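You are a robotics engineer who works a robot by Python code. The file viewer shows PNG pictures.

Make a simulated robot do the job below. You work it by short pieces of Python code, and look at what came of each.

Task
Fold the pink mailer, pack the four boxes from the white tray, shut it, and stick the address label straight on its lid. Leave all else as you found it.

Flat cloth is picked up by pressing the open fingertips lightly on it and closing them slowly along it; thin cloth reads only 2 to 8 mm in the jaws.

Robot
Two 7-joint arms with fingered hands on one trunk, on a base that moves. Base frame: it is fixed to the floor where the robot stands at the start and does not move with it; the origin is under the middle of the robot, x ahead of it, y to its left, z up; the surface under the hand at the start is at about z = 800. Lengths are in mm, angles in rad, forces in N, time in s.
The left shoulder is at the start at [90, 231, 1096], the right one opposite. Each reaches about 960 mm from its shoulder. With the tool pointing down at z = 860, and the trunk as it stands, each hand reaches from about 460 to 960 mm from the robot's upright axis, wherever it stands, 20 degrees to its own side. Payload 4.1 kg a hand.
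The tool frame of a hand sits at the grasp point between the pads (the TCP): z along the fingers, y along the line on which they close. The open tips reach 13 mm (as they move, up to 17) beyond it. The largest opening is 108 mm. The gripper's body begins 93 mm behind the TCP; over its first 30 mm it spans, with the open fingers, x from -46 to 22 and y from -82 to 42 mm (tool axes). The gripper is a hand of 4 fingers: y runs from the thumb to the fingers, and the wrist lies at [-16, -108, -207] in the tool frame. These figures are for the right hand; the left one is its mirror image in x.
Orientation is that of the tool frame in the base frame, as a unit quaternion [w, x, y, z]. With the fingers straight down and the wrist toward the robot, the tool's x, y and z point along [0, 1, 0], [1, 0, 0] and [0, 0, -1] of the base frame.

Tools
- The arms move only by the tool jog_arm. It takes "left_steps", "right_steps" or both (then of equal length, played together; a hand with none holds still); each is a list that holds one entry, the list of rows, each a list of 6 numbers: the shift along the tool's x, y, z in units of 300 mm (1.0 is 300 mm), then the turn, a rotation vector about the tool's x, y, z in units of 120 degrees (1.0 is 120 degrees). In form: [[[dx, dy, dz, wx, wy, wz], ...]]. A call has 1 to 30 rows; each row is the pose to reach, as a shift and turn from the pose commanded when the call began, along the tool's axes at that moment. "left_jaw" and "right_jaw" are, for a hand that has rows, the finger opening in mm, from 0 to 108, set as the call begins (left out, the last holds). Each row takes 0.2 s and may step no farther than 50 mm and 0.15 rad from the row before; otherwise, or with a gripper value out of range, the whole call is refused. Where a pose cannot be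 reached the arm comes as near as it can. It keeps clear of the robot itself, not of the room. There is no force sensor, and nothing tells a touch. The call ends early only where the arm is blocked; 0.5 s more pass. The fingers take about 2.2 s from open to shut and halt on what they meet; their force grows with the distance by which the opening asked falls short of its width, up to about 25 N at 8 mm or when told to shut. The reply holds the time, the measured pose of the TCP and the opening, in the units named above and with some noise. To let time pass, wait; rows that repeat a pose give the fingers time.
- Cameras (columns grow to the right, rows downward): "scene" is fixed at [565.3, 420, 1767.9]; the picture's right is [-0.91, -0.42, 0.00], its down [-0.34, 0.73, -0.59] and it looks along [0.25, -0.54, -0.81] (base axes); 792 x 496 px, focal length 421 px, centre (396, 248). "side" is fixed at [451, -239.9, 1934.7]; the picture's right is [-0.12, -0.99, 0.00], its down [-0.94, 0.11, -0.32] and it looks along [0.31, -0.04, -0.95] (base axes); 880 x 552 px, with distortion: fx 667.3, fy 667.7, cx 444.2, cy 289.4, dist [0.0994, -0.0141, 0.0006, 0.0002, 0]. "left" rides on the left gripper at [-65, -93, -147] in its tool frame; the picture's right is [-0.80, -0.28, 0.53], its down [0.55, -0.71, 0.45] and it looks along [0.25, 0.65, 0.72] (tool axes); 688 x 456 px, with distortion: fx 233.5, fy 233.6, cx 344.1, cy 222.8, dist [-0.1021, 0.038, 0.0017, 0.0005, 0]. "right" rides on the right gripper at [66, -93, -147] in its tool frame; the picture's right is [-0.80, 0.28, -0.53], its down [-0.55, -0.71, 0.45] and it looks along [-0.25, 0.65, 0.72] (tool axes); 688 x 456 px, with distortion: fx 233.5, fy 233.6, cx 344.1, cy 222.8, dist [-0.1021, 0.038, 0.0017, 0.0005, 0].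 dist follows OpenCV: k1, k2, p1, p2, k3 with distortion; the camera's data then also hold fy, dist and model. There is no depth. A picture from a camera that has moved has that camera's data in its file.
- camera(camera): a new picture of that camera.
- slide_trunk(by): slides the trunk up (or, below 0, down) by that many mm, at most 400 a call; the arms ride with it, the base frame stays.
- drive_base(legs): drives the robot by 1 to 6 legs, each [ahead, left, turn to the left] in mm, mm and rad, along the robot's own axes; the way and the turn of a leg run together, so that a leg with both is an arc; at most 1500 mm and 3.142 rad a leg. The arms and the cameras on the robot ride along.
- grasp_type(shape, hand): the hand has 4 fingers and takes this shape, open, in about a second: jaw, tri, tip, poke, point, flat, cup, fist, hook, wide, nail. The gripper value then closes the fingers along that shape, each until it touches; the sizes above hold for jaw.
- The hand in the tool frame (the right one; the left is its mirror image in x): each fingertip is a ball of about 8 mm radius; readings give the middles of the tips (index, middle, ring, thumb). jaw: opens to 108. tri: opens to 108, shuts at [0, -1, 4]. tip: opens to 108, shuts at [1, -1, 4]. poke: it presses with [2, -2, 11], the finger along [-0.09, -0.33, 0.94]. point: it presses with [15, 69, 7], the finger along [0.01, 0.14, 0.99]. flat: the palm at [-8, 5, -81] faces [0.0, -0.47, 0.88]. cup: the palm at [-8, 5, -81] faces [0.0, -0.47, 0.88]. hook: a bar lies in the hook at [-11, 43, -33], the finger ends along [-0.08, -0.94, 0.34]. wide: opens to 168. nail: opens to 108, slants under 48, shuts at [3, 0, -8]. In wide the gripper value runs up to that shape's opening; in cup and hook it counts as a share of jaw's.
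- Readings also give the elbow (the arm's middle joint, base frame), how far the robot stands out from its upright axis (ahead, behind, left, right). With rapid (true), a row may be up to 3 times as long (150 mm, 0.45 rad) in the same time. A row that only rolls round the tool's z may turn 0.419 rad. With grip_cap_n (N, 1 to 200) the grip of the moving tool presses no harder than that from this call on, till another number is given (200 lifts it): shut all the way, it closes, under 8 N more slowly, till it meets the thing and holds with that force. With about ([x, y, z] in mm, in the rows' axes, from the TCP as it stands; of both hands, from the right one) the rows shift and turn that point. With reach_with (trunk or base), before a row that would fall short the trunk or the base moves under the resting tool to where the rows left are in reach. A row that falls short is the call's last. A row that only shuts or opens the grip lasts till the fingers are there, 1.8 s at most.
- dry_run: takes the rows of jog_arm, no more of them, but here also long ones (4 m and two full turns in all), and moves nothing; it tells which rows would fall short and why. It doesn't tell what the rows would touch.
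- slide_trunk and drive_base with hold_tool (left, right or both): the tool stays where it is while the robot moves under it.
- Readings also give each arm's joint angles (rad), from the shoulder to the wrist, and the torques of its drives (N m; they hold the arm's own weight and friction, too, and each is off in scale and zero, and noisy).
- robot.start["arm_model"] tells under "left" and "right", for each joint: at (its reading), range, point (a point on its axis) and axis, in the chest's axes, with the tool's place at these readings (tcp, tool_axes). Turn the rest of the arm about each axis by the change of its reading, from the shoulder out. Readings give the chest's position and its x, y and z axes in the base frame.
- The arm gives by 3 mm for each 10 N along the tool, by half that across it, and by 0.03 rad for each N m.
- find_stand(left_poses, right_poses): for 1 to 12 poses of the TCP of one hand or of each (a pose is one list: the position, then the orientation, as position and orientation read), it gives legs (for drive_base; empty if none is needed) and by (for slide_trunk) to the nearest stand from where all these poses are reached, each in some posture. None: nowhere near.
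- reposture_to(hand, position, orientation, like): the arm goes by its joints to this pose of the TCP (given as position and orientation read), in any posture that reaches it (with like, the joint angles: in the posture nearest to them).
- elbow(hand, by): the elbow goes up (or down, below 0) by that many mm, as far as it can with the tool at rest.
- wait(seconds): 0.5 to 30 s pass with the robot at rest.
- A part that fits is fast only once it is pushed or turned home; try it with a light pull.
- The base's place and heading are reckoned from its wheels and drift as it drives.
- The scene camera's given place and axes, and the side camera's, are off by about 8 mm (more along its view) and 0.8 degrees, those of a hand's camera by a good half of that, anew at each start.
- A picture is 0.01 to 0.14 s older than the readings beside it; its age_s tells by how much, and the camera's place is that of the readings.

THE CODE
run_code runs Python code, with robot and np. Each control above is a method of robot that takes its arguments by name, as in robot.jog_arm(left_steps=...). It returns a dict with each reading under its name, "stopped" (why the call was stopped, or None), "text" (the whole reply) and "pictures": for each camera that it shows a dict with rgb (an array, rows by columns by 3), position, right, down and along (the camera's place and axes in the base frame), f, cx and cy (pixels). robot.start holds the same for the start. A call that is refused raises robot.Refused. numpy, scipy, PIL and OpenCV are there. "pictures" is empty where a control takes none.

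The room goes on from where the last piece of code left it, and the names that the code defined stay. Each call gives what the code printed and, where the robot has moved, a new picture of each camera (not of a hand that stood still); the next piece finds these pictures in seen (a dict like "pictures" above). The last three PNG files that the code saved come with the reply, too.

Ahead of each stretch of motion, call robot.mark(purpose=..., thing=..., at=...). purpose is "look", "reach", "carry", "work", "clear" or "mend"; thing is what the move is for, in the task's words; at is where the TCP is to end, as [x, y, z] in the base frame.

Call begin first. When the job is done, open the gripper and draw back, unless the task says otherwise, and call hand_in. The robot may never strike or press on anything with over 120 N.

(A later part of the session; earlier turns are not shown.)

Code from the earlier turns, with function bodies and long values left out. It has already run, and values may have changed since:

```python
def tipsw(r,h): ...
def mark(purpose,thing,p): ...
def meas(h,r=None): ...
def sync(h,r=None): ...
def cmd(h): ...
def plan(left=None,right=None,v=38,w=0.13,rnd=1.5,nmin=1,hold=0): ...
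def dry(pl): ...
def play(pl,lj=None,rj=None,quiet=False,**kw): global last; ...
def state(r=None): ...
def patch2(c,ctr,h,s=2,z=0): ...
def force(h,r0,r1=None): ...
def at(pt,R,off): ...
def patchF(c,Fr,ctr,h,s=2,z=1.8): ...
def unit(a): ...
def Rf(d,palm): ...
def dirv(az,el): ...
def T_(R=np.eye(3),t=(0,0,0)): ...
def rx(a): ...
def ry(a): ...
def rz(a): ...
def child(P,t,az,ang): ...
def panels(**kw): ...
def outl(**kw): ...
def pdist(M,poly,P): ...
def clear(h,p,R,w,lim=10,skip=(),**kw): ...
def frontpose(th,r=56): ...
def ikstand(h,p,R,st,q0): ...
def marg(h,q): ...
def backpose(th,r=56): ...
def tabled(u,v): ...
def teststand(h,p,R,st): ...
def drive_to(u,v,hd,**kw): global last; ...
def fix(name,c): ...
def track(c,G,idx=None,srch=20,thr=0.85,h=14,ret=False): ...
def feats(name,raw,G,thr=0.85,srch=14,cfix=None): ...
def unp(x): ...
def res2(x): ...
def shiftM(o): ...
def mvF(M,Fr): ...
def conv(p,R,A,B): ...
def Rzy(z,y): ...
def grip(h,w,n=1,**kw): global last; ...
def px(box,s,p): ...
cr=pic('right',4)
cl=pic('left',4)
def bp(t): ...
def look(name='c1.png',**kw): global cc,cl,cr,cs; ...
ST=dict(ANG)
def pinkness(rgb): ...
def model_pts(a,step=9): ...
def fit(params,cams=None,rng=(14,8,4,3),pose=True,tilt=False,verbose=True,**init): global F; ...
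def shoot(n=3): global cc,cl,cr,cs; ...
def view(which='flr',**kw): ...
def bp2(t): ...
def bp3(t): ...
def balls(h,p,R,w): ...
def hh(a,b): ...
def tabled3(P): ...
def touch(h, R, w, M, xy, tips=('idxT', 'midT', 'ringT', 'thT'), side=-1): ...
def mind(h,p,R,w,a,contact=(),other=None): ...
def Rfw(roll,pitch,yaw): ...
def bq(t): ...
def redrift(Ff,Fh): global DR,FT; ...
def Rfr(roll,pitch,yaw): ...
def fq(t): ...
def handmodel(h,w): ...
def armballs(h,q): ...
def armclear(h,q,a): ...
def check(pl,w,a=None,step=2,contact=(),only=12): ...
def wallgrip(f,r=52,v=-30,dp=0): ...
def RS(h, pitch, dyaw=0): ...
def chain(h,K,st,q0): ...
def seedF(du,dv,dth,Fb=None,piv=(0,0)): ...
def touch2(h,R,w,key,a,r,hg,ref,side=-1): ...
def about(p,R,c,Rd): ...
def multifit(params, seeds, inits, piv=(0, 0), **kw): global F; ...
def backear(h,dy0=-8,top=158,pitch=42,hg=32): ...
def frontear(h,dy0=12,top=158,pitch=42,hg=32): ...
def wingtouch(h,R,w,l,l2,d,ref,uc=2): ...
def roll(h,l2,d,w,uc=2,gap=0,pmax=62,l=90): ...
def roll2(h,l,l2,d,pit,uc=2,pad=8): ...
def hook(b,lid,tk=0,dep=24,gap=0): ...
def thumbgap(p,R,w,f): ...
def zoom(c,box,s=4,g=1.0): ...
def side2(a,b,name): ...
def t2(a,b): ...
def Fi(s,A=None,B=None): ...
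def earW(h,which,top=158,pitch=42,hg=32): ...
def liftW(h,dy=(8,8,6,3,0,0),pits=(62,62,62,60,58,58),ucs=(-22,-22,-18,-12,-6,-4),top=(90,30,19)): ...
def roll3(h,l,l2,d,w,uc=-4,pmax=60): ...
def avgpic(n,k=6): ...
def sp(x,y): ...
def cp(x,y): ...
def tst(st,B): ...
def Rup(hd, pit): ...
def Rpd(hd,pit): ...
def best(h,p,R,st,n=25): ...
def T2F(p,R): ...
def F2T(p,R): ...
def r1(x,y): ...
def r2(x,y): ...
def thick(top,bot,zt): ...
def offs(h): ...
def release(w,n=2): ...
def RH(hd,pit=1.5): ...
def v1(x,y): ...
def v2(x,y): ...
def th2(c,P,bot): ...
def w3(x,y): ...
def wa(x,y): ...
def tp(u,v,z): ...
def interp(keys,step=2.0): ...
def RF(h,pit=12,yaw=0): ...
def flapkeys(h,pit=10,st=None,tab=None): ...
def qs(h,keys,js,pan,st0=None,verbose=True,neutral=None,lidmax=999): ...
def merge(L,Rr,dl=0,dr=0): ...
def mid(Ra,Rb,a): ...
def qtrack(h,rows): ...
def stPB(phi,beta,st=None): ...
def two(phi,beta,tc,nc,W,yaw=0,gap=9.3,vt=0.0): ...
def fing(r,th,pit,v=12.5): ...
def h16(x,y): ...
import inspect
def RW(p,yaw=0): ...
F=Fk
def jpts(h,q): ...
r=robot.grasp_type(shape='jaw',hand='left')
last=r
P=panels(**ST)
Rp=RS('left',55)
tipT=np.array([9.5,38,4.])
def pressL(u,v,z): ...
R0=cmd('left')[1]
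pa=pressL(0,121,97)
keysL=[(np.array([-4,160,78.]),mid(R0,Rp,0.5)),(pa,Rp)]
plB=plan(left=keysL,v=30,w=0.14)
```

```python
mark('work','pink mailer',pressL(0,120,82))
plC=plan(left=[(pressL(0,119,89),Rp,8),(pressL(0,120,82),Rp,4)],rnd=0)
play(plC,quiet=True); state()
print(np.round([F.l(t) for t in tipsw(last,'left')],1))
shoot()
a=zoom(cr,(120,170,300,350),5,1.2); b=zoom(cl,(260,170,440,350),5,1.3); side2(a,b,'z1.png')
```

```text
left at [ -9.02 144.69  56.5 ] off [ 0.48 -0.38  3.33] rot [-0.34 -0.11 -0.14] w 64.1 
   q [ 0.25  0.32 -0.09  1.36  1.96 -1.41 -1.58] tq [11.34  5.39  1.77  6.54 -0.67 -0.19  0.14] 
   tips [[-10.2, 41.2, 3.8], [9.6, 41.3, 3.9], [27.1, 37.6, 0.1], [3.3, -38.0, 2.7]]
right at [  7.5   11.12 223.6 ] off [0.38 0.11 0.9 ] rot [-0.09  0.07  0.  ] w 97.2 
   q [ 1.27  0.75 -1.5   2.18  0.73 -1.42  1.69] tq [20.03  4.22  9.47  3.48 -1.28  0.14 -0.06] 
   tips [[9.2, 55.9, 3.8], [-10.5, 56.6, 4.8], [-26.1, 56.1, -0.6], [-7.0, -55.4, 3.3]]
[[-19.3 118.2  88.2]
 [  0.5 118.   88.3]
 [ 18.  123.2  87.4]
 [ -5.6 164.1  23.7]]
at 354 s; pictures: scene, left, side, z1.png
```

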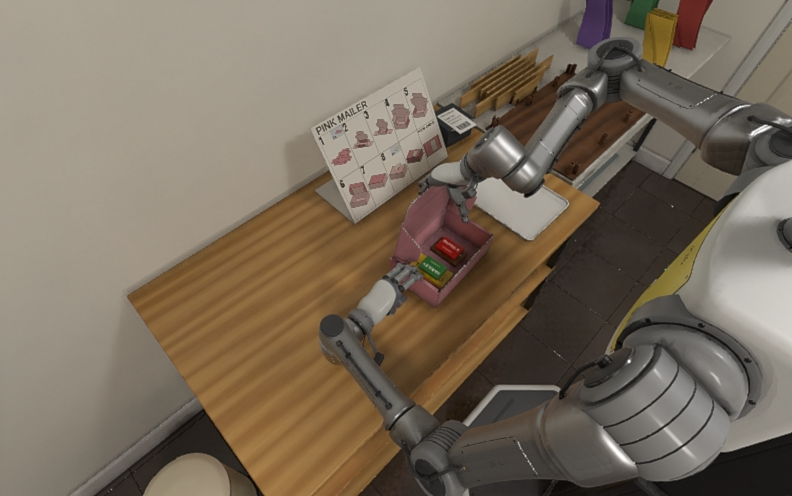

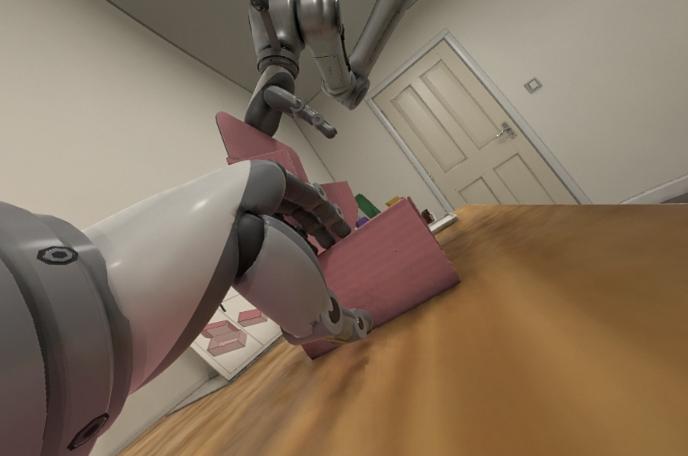

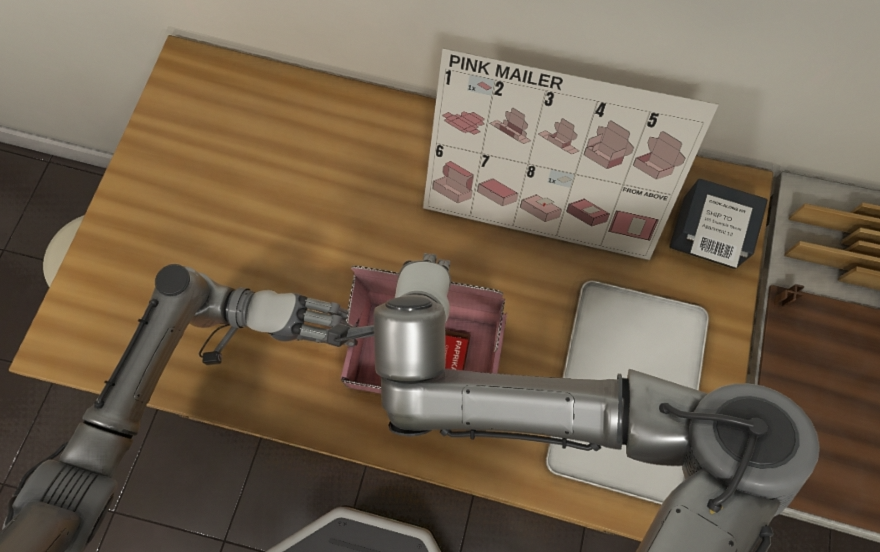

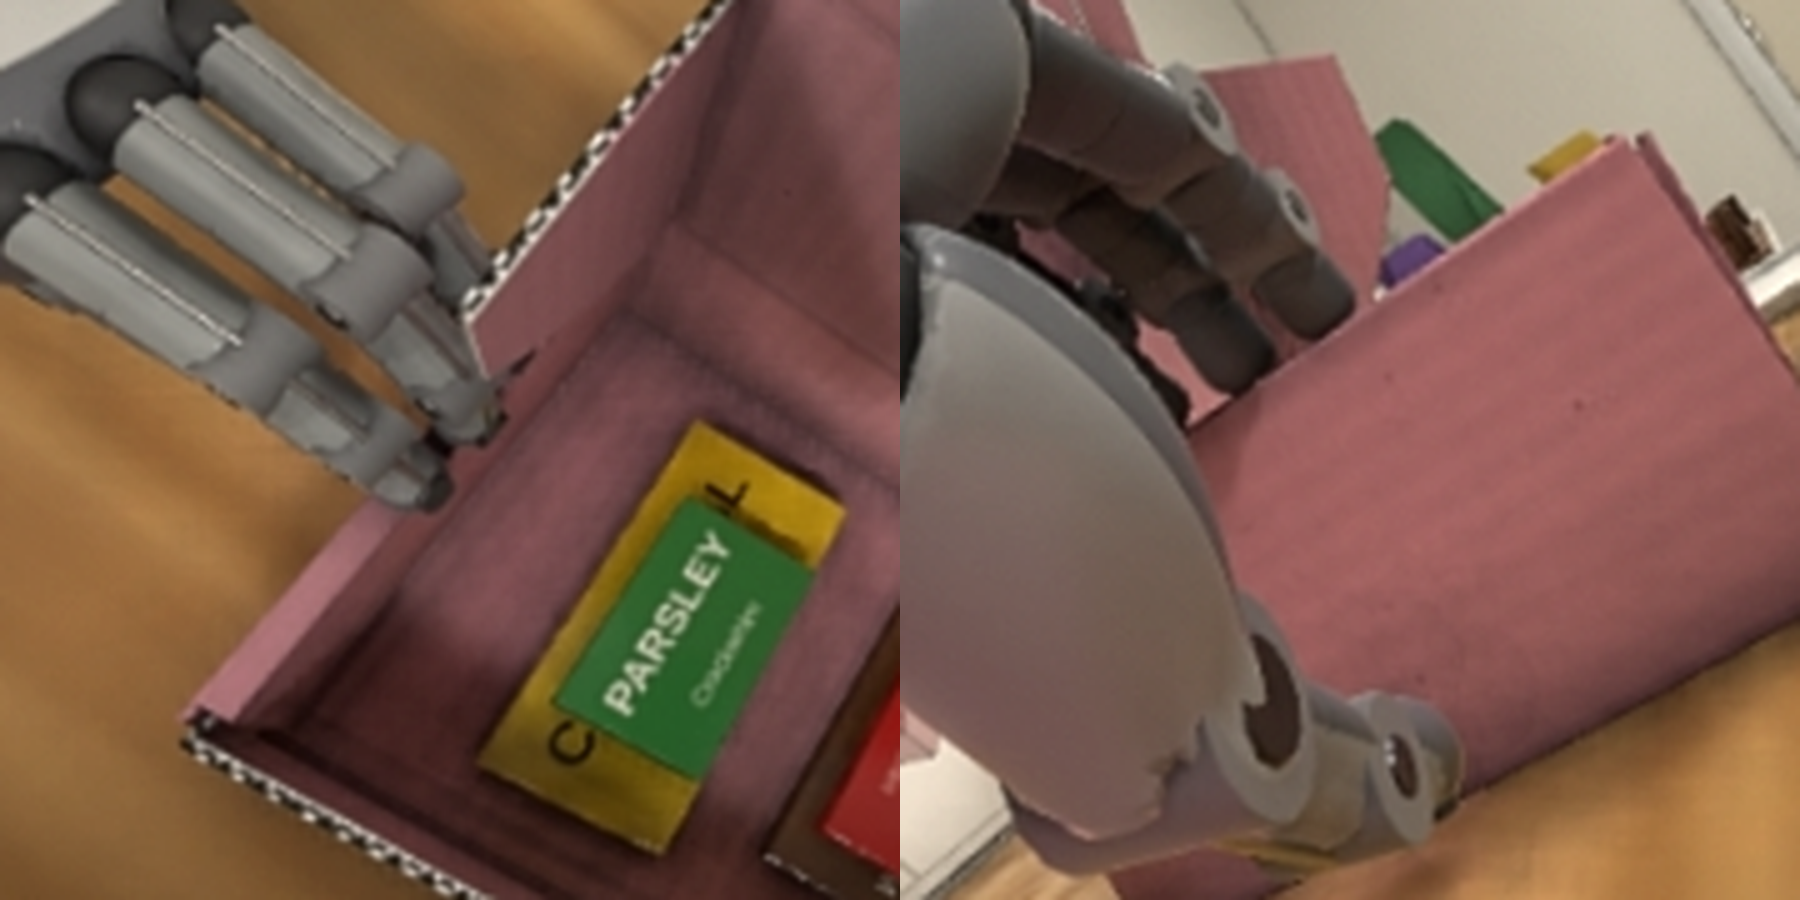

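```python
Fk=F; STk=dict(ST)
fit(['lid','tuck','f','b'])
ST.update(b=90,lid=ST['lid']+ST['b']-90)
HG=np.array([76.,0,79.])
print(np.round([F.l(t) for t in tipsw(last,'right')],1), cmd('right'))
KA=[(135,15,-8),(135,25,-11),(134,35,-14),(134,44,-16),(134,51.5,-18)]
for k in KA:
    p,R=fing(*k); print(k,np.round(p,1)); print(clear('right',p,R,96,lim=14,lid=k[1]+3.8,tuck=3,b=90))
print(two(56,10,79.5,6,96,8))
```

```text
{'lid': '12.2(0.8)', 'tuck': '0.6(0.6)', 'f': '87.1(0.2)', 'b': '88.5(0.5)'} shift [-0.2   0.16 -0.17 -0.    0.    0.  ] in table [   4.9  -345.43] 4.29 n [('side', 104), ('scene', 115), ('left', 68), ('right', 112)] med 0.87
[[ 62.4  22.4 213.8]
 [ 63.8   2.7 212.8]
 [ 64.5 -12.8 218.3]
 [-47.4   1.7 226.3]] (array([  7.28,  10.86, 222.7 ]), array([[-0.04,  0.99, -0.11],
       [ 1.  ,  0.04, -0.01],
       [-0.  , -0.11, -0.99]]))
(135, 15, -8) [-13.3  12.5 221.2]
['idxT-lid -1o', 'idx3-tuck 7o']
(135, 25, -11) [-34.7  12.5 216. ]
['idxT-lid -1o', 'idxT-tuck 8o']
(134, 35, -14) [-53.7  12.5 206.2]
['idxT-lid -1o', 'idxT-tuck 8o']
(134, 44, -16) [-69.3  12.5 194.7]
['idxT-lid -1o', 'idxT-tuck 8o']
(134, 51.5, -18) [-80.4  12.5 183.5]
['idxT-lid -1o', 'idxT-tuck 8o']
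(array([-67.76,  12.69, 181.27]), array([[-0.14,  0.91, -0.39],
       [ 0.99,  0.13, -0.05],
       [ 0.  , -0.39, -0.92]]), np.float64(-23.25))
at 354 s; pictures: none, as the robot has not moved
```

```python
mark('work','pink mailer lid',fing(134,51.5,-18)[0])
plD=plan(right=[fing(*k) for k in KA[:3]],v=14,w=0.06)
print(len(plD['right']))
play(plD,quiet=True); state()
print(np.round([F.l(t) for t in tipsw(last,'right')],1))
ST.update(lid=38.5,tuck=2); shoot()
fit(['lid','tuck','dl','dr'])
view()
```

```text
7
left at [-11.35 143.06  59.1 ] off [-1.6  -1.82  5.93] rot [-0.38 -0.17 -0.5 ] w 59.7 
   q [ 0.25  0.32 -0.09  1.35  1.96 -1.41 -1.58] tq [10.69  8.32  2.27  4.96 -2.11  0.81  0.  ] 
   tips [[-8.9, 36.6, 4.1], [9.2, 36.9, 3.7], [27.1, 37.6, 0.1], [3.3, -38.0, 2.7]]
right at [-51.98  13.61 210.  ] off [1.73 1.11 3.8 ] rot [ 0.51 -1.22 -0.36] w 97.8 
   q [ 1.25  0.77 -1.52  2.29  0.8  -1.41  1.66] tq [13.74  1.6   4.62  5.3   0.75  0.72 -0.18] 
   tips [[8.6, 58.1, 3.9], [-10.5, 56.6, 4.8], [-26.1, 56.1, -0.6], [-7.0, -55.4, 3.3]]
[[   2.2   29.7  193.4]
 [   3.1   10.5  192.8]
 [   5.8   -4.9  198.1]
 [-105.3   -0.7  218.9]]
{'lid': '32.4(0.2)', 'tuck': '-0.7(0.6)', 'dl': '92.4(0.4)', 'dr': '88.6(0.4)'} shift [-12.57  -0.86  -4.48  -0.     0.    -0.  ] in table [  -7.58 -347.24] -0.18 n [('side', 72), ('scene', 96), ('left', 101), ('right', 58)] med 0.85
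at 356 s; pictures: scene, right, left, side, c1.png, c2.png, c3.png
```

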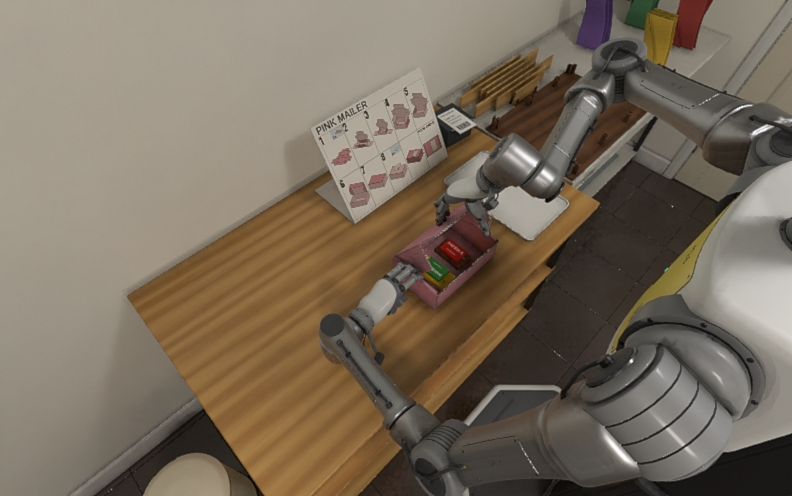

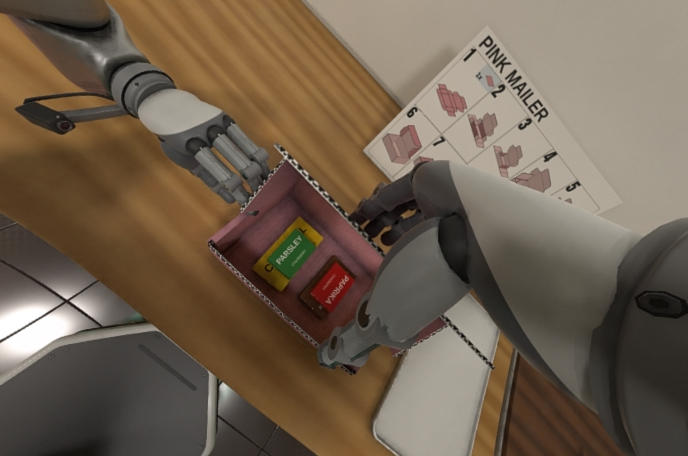

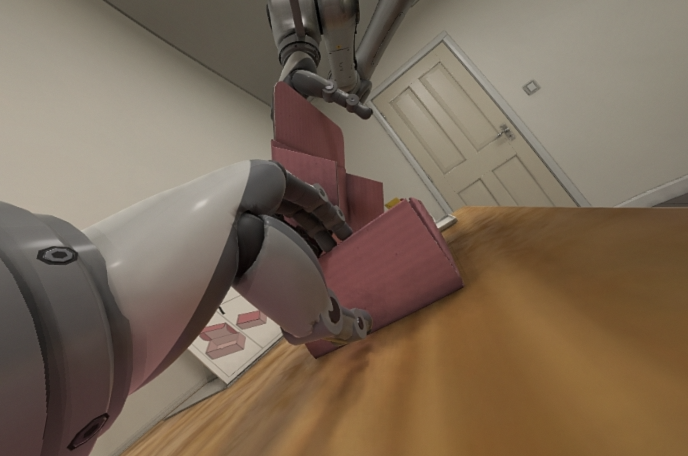

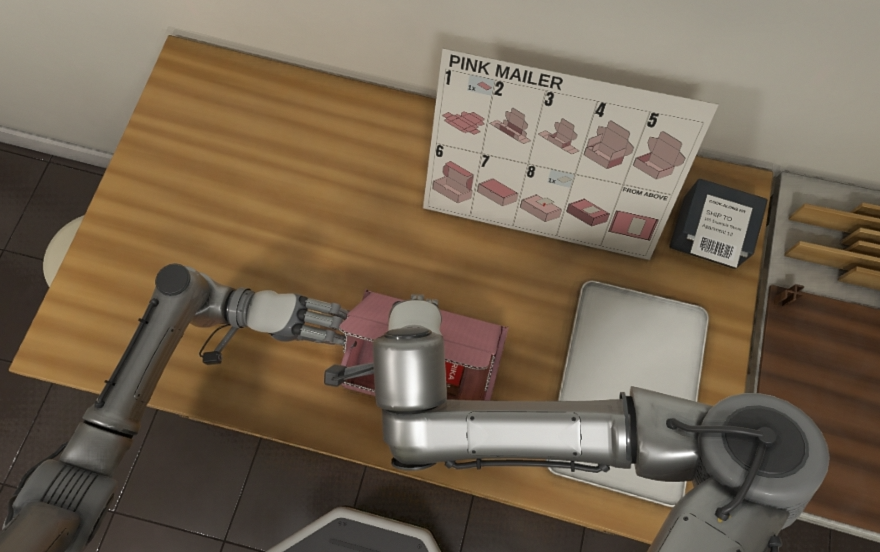

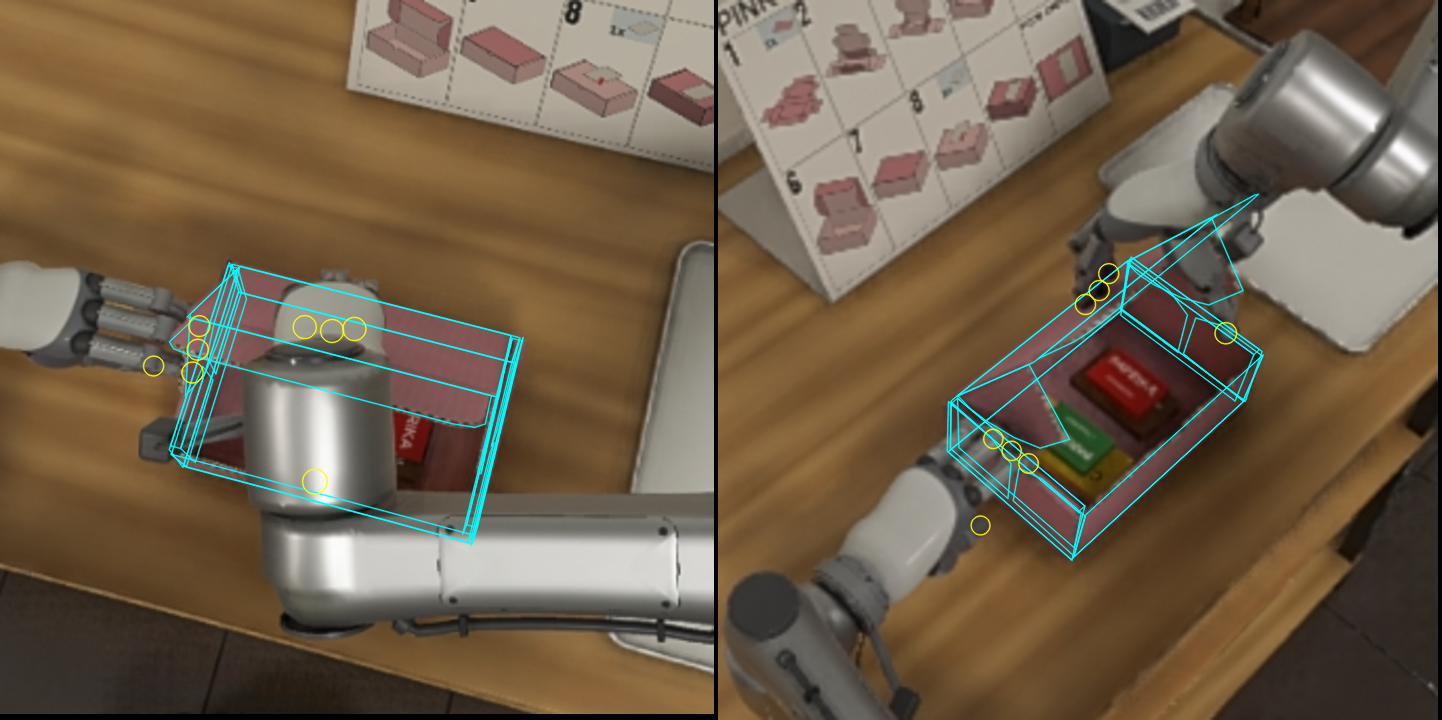

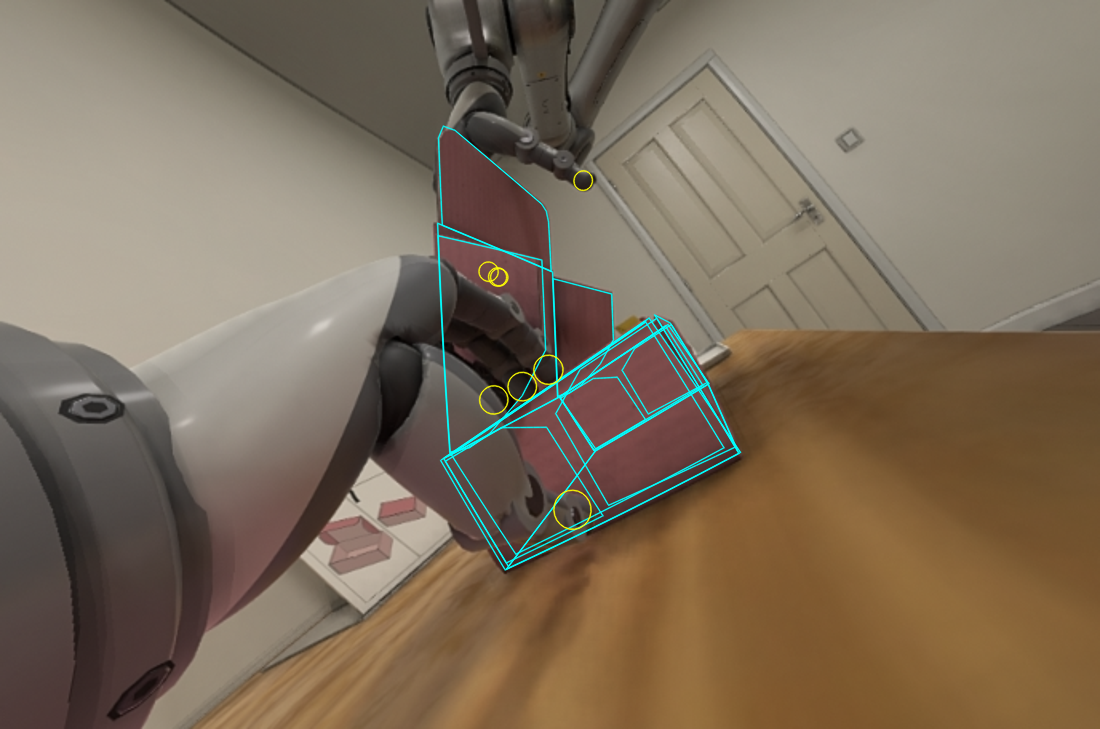

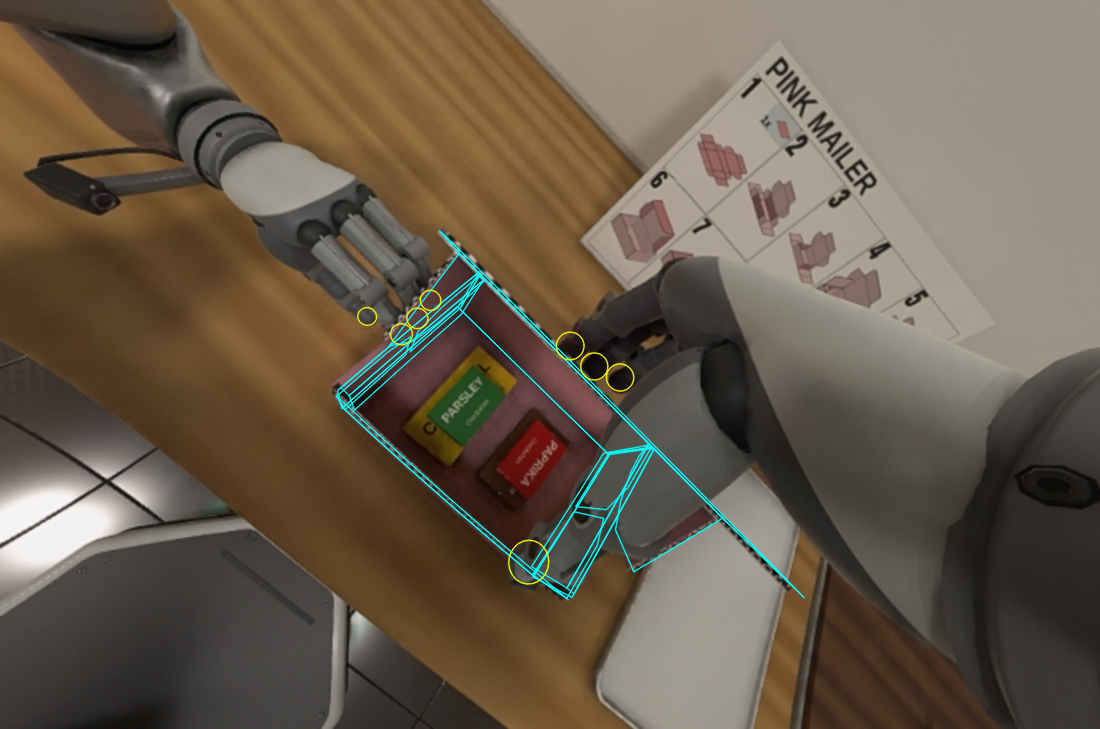

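```python
a=zoom(cr,(190,130,340,280),6,1.3); b=zoom(cl,(260,130,440,280),6,1.4); side2(a,b,'z1.png')
c8=avgpic('side',8); s8=avgpic('scene',8)
a=zoom(c8,(440,310,530,410),9,1.4); b=zoom(s8,(440,190,520,280),10,1.5); side2(a,b,'z2.png')
a=zoom(c8,(310,280,400,390),8,1.4); b=zoom(s8,(380,235,460,315),11,1.5); side2(a,b,'z3.png')
P=panels(**ST)
M,poly=P['dl']; print(np.round([(M@np.r_[p[0],p[1],0,1])[:3] for p in poly],1))
M,poly=P['dr']; print(np.round([(M@np.r_[p[0],p[1],0,1])[:3] for p in poly],1))
print(np.round([F.l(t) for t in tipsw(last,'left')],1))
```

```text
[[ 74.9 110.   80.7]
 [ 60.1 109.4  76. ]
 [ 42.1 108.8  76.4]
 [  9.9 107.8  84.4]
 [-18.1 107.2  98.6]
 [-46.  107.2 142.5]
 [ -0.1 110.  198.9]]
[[  74.9 -110.    80.7]
 [  60.1 -110.4   76. ]
 [  42.1 -110.7   76.4]
 [   9.8 -111.3   84.4]
 [ -18.1 -111.7   98.6]
 [ -46.  -111.7  142.5]
 [  -0.1 -110.   198.9]]
[[-17.2 118.8  86.9]
 [  0.8 120.3  87.4]
 [ 18.5 124.1  90.1]
 [ -8.  163.1  26.3]]
at 356 s; pictures: z1.png, z2.png, z3.png
```

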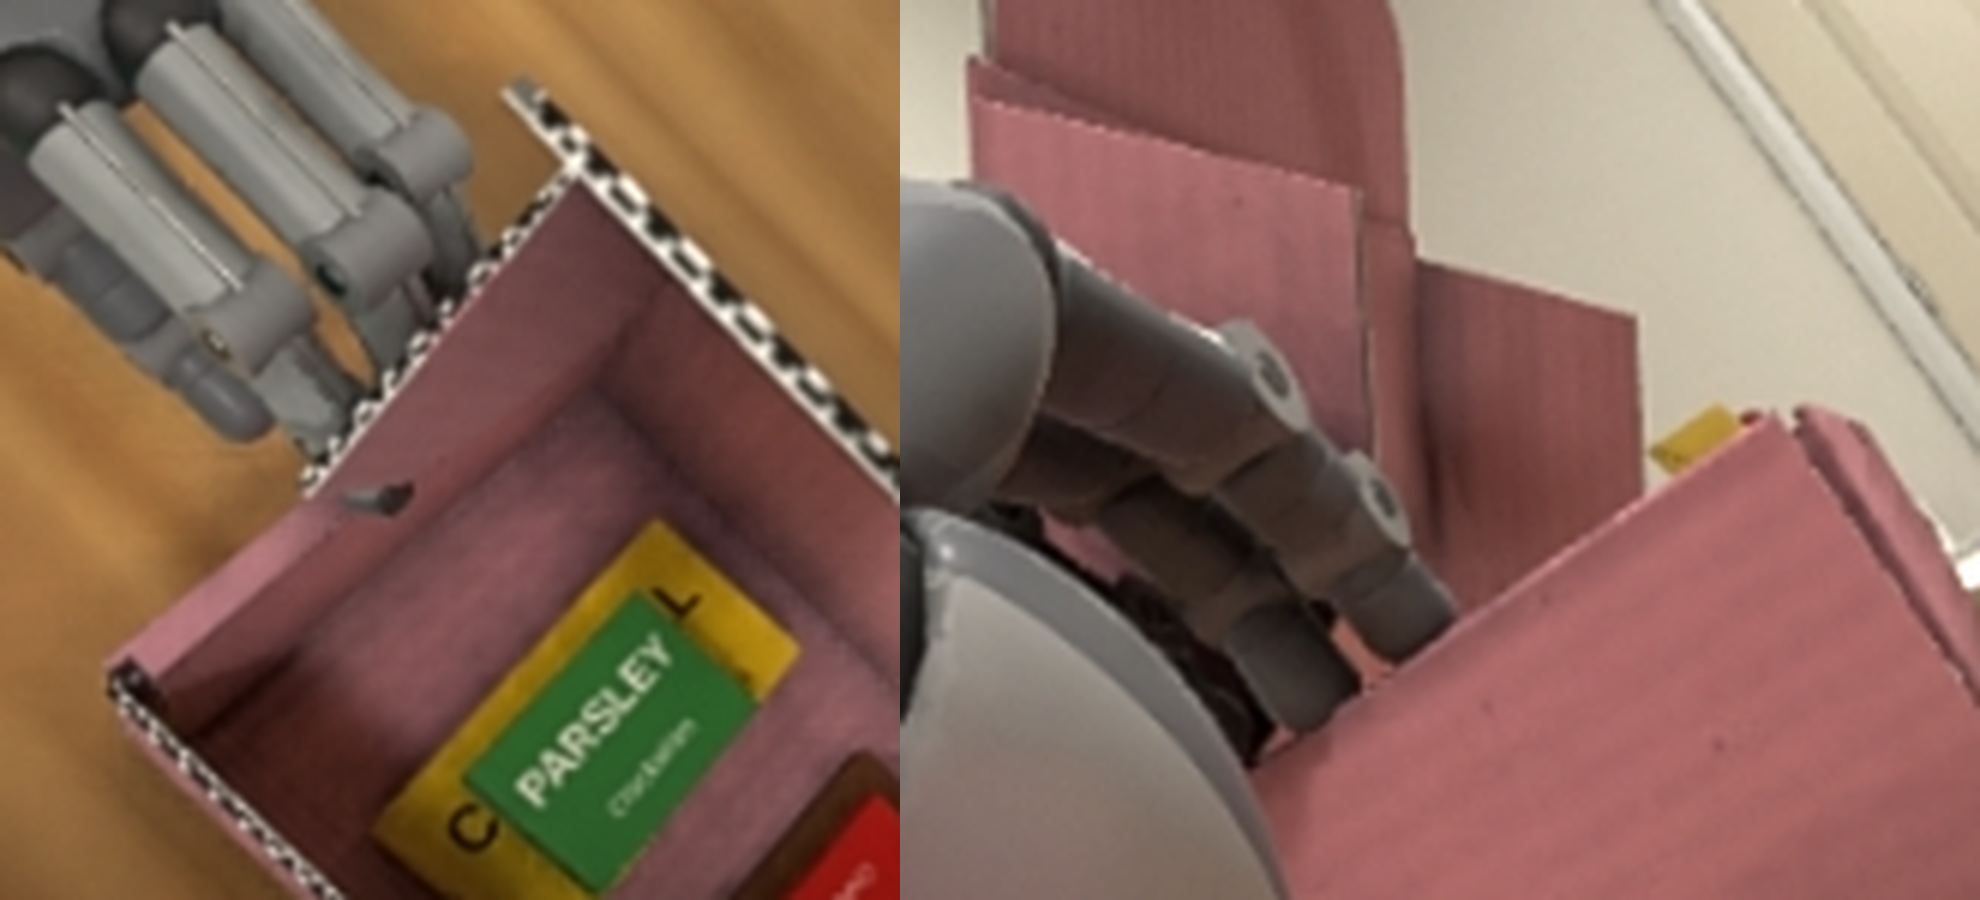

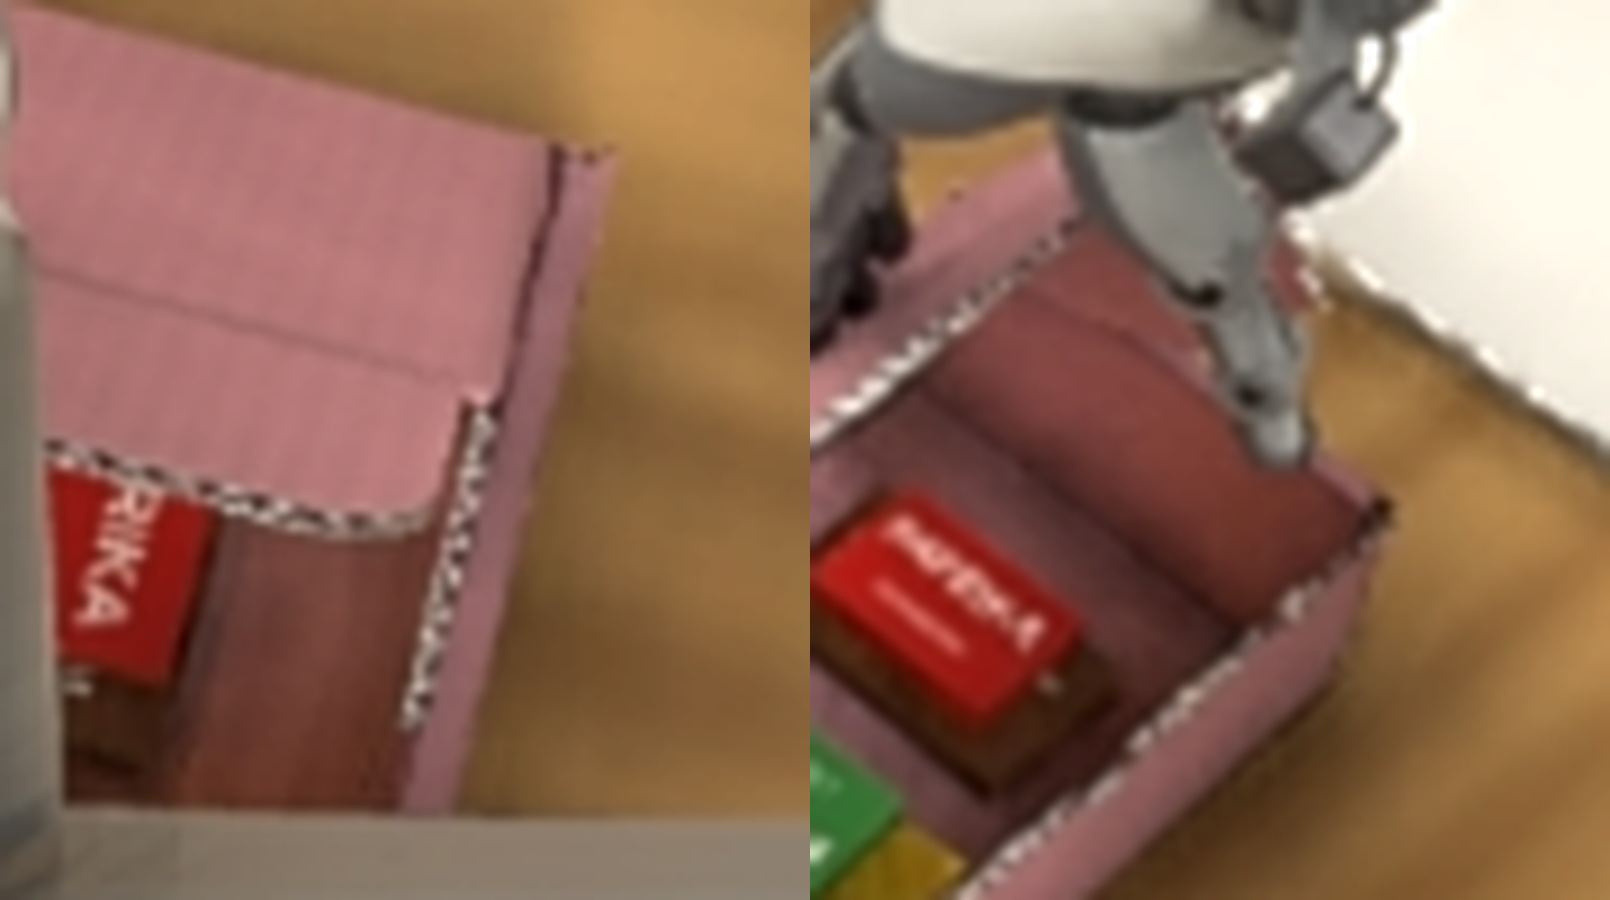

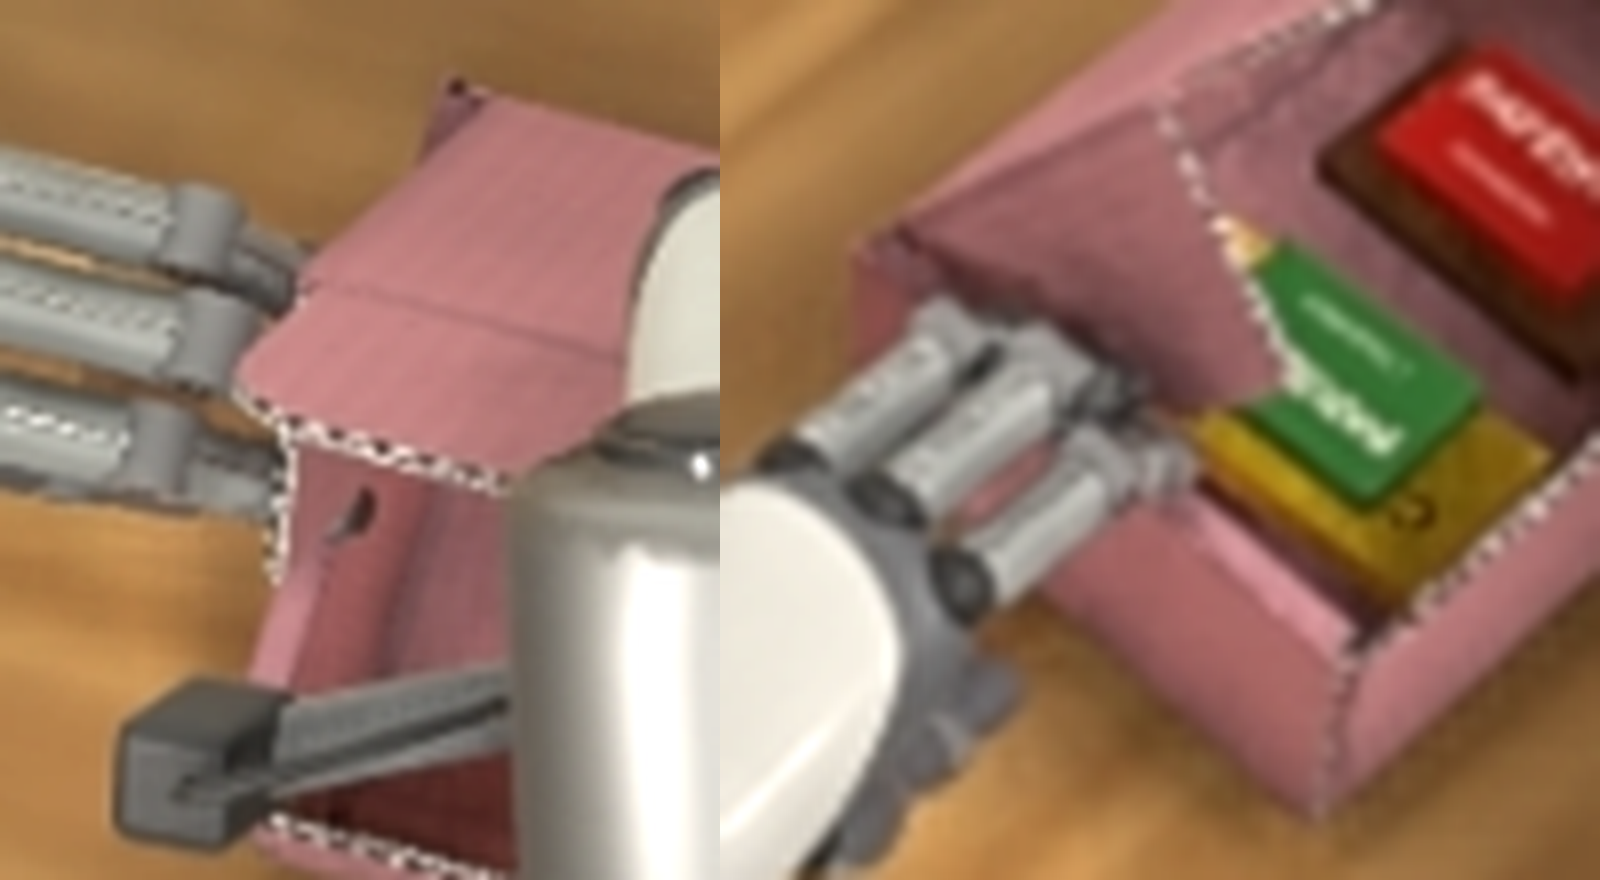

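```python
fit(['lid','tuck','dl','dr','b','f'])
print(np.round([F.l(t) for t in tipsw(last,'right')],1), np.round(cmd('right')[0],1), np.round(cmd('left')[0],1), np.round(meas('left')[0],1))
print(np.round(cmd('left')[1],2))
tp=np.array([F.l(t) for t in tipsw(last,'right')]); d=tp-HG
print(np.hypot(d[:,0],d[:,2]), np.degrees(np.arctan2(-d[:,0],d[:,2])))
print(np.round(fing(131,26.5,-13,v=18)[0],1))
for u in (99,96,93):
    print(u,clear('left',np.array([u,25,45.]),RS('left',8),4,lim=8,lid=56,b=90,tuck=10), clear('left',np.array([u,25,45.]),RS('left',8),4,lim=8,lid=35,b=87.5,tuck=2))
```

```text
{'lid': '34.3(0.5)', 'tuck': '0.1(0.6)', 'dl': '90.9(0.3)', 'dr': '88.8(0.4)', 'b': '87.9(0.3)', 'f': '88.5(0.3)'} shift [-0.85 -0.26 -0.13  0.   -0.   -0.  ] in table [  -8.43 -347.5 ] -0.31 n [('side', 78), ('scene', 96), ('left', 106), ('right', 55)] med 0.75
[[ 13.1  31.9 193.4]
 [ 15.5  12.9 192.8]
 [ 19.5  -2.3 198.1]
 [-91.6  -7.  218.9]] [-41.2  10.3 206.2] [ -8.  145.8  53.2] [ -9.5 143.8  59.1]
[[ 1.    0.05  0.07]
 [ 0.08 -0.57 -0.82]
 [ 0.    0.82 -0.57]]
[130.59 128.86 131.78 218.35] [28.79 27.98 25.37 50.14]
[-35.6  18.  212.7]
99 ['idx2-b 3o', 'idx2-lid 4o'] ['idx2-b 0o', 'idx2-lid 0o', 'cam-dl -6o']
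96 ['idx2-b 0o', 'idx2-lid 1o'] ['idx2-b -3o', 'idx2-lid -3o', 'cam-dl -8o']
93 ['idx2-b -3o', 'idx2-lid -2o'] ['idx2-b -6o', 'idx2-lid -6o', 'cam-dl -11o']
at 356 s; pictures: none, as the robot has not moved
```

```python
pL,RL=cmd('left')
keysL=[(pL+np.array([-1,1,6.5]),RL,7),(pL+np.array([0,8,11]),RL,9),(pL+np.array([3,30,22]),RL,20),(np.array([65,190,92.]),RS('left',36)),(np.array([135,135,82.]),RS('left',16)),(np.array([140,60,62.]),RS('left',8))]
Lp=plan(left=keysL,v=36,w=0.12,rnd=0.8)
Rp_=plan(right=[fing(130.5,27.5,-13,v=16)],v=5,w=0.045)
print(len(Lp['left']),len(Rp_['right']))
plE=merge(Lp['left'],Rp_['right'],1,0)
qtrack('left',plE['left']); 
check({'left':plE['left']},{'left':60},only=20,step=1)
r_=dry(plE)
```

```text
12 4
left 0 [ 0.25  0.32 -0.09  1.33  1.94 -1.41 -1.59] 0.6
left 3 [ 0.25  0.35 -0.07  1.37  1.97 -1.42 -1.55] 0.58
left 6 [ 0.45  0.48 -0.24  1.33  1.86 -1.37 -1.41] 0.63
left 9 [ 0.73  0.47 -0.56  1.21  1.66 -1.22 -1.22] 0.71
left 12 [ 0.88  0.35 -0.8   1.11  1.51 -1.09 -1.05] 0.61
Traceback (most recent call last):
  File "code213", line 8, in <module>
    check({'left':plE['left']},{'left':60},only=20,step=1)
    ~~~~~^^^^^^^^^^^^^^^^^^^^^^^^^^^^^^^^^^^^^^^^^^^^^^^^^
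  File "code58", line 21, in check
    m=min(mind(h,*ps[h],w[h],ai,contact,balls(o,*ps[o],w[o])),armclear(h,q[h],ai))
                                                       ~^^^
KeyError: 'right'
at 356 s; pictures: none, as the robot has not moved
```

```python
check(plE,{'left':60,'right':96},only=20,step=1)
r_=dry(plE)
```

```text
l 0 [ -8. 146.  53.] (-5.9, 'idxT-ls') 
r 0 [-41.  11. 207.] (-8.7, 'idxT-lid') 
l 1 [ -9. 146.  57.] (-1.8, 'idxT-ls') 
r 1 [-39.  13. 209.] (-5.8, 'idxT-lid') 
l 2 [ -8. 152.  63.] (5.2, 'idxT-ls') 
r 2 [-38.  15. 211.] (-3.0, 'idxT-lid') 
l 3 [ -6. 166.  70.] (19.9, 'idxT-ls') 
r 3 [-37.  16. 211.] (-1.9, 'idxT-lid') 
r 4 [-37.  16. 211.] (-1.9, 'idxT-lid') 
r 5 [-37.  16. 211.] (-1.9, 'idxT-lid') 
r 6 [-37.  16. 211.] (-1.9, 'idxT-lid') 
r 7 [-37.  16. 211.] (-1.9, 'idxT-lid') 
l 8 [102. 161.  87.] (17.1, 'idxT-b') 
r 8 [-37.  16. 211.] (-1.9, 'idxT-lid') 
r 9 [-37.  16. 211.] (-1.9, 'idxT-lid') 
r 10 [-37.  16. 211.] (-1.9, 'idxT-lid') 
r 11 [-37.  16. 211.] (-1.9, 'idxT-lid') 
r 12 [-37.  16. 211.] (-1.9, 'idxT-lid') 
rows 13 every row is in reach
left fingertips at the last pose, as now bent (base frame): [[836.0, -249.0, 863.0], [853.0, -256.0, 863.0], [870.0, -263.0, 867.0], [875.0, -184.0, 854.0]]
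right fingertips at the last pose, as now bent (base frame): [[734.0, -199.0, 995.0], [728.0, -216.0, 995.0], [725.0, -233.0, 999.0], [622.0, -189.0, 1021.0]]
at 356 s; pictures: scene, side
```

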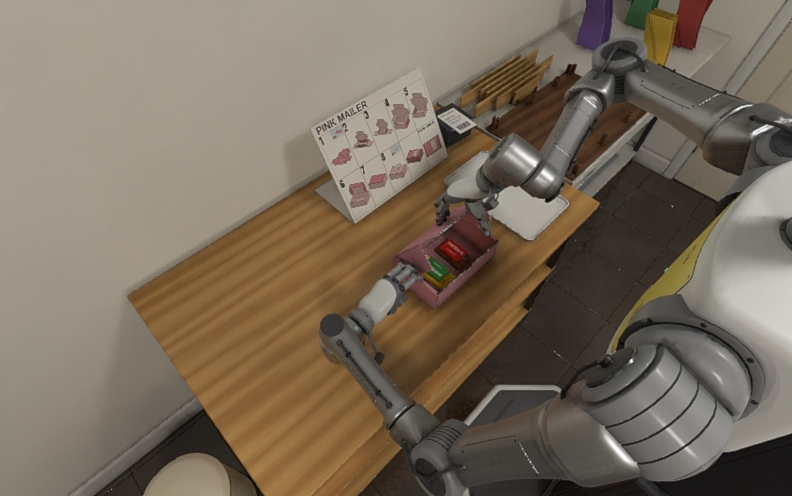

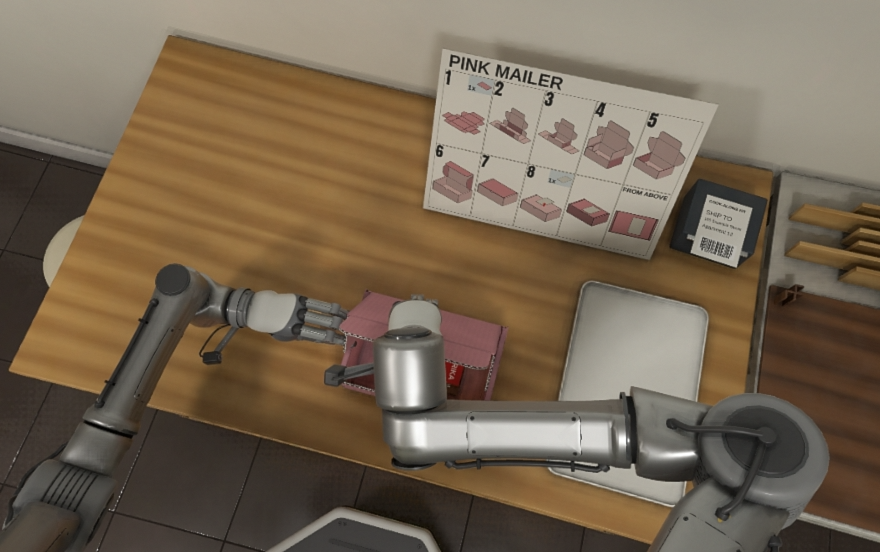

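```python
Rp_=plan(right=[fing(128.5,27.8,-13,v=15)],v=5,w=0.045)
plE=merge(Lp['left'],Rp_['right'],1,0)
mark('mend','pink mailer',np.array([140,60,62.]))
play(plE,quiet=True); state()
print(np.round([F.l(t) for t in tipsw(last,'right')],1))
shoot()
fit(['lid','tuck','dl','dr','b','f'])
view()
```

```text
left at [142.19  57.2   64.  ] off [ 2.19 -2.8   2.  ] rot [ 0.29  0.08 -0.2 ] w 59.7 
   q [ 0.8   0.24 -0.55  1.13  1.28 -1.26 -1.06] tq [23.    2.77  4.52  9.15  0.14  0.25  0.23] 
   tips [[-9.2, 38.2, 3.7], [10.3, 38.1, 4.3], [27.1, 37.6, 0.1], [3.3, -38.0, 2.7]]
right at [-36.45  15.08 209.5 ] off [0.62 0.08 0.34] rot [ 0.11 -0.15 -0.06] w 96.1 
   q [ 1.25  0.74 -1.51  2.28  0.81 -1.46  1.74] tq [19.01  4.35  8.99  3.82 -1.1   0.17 -0.03] 
   tips [[7.6, 55.1, 4.2], [-10.5, 54.7, 4.5], [-26.1, 56.1, -0.6], [-7.0, -55.4, 3.3]]
[[ 14.8  29.9 193.2]
 [ 16.8  11.9 192.9]
 [ 21.5  -3.2 197.6]
 [-89.7   0.6 218.6]]
{'lid': '26.4(0.9)', 'tuck': '13.2(0.8)', 'dl': '86.9(0.4)', 'dr': '89.5(0.4)', 'b': '87.0(0.6)', 'f': '87.7(0.3)'} shift [-16.21  -0.87   1.22  -0.     0.    -0.  ] in table [ -24.64 -348.28] 0.91 n [('side', 65), ('scene', 97), ('left', 17), ('right', 58)] med 0.84
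at 360 s; pictures: scene, right, left, side, c1.png, c2.png, c3.png
```

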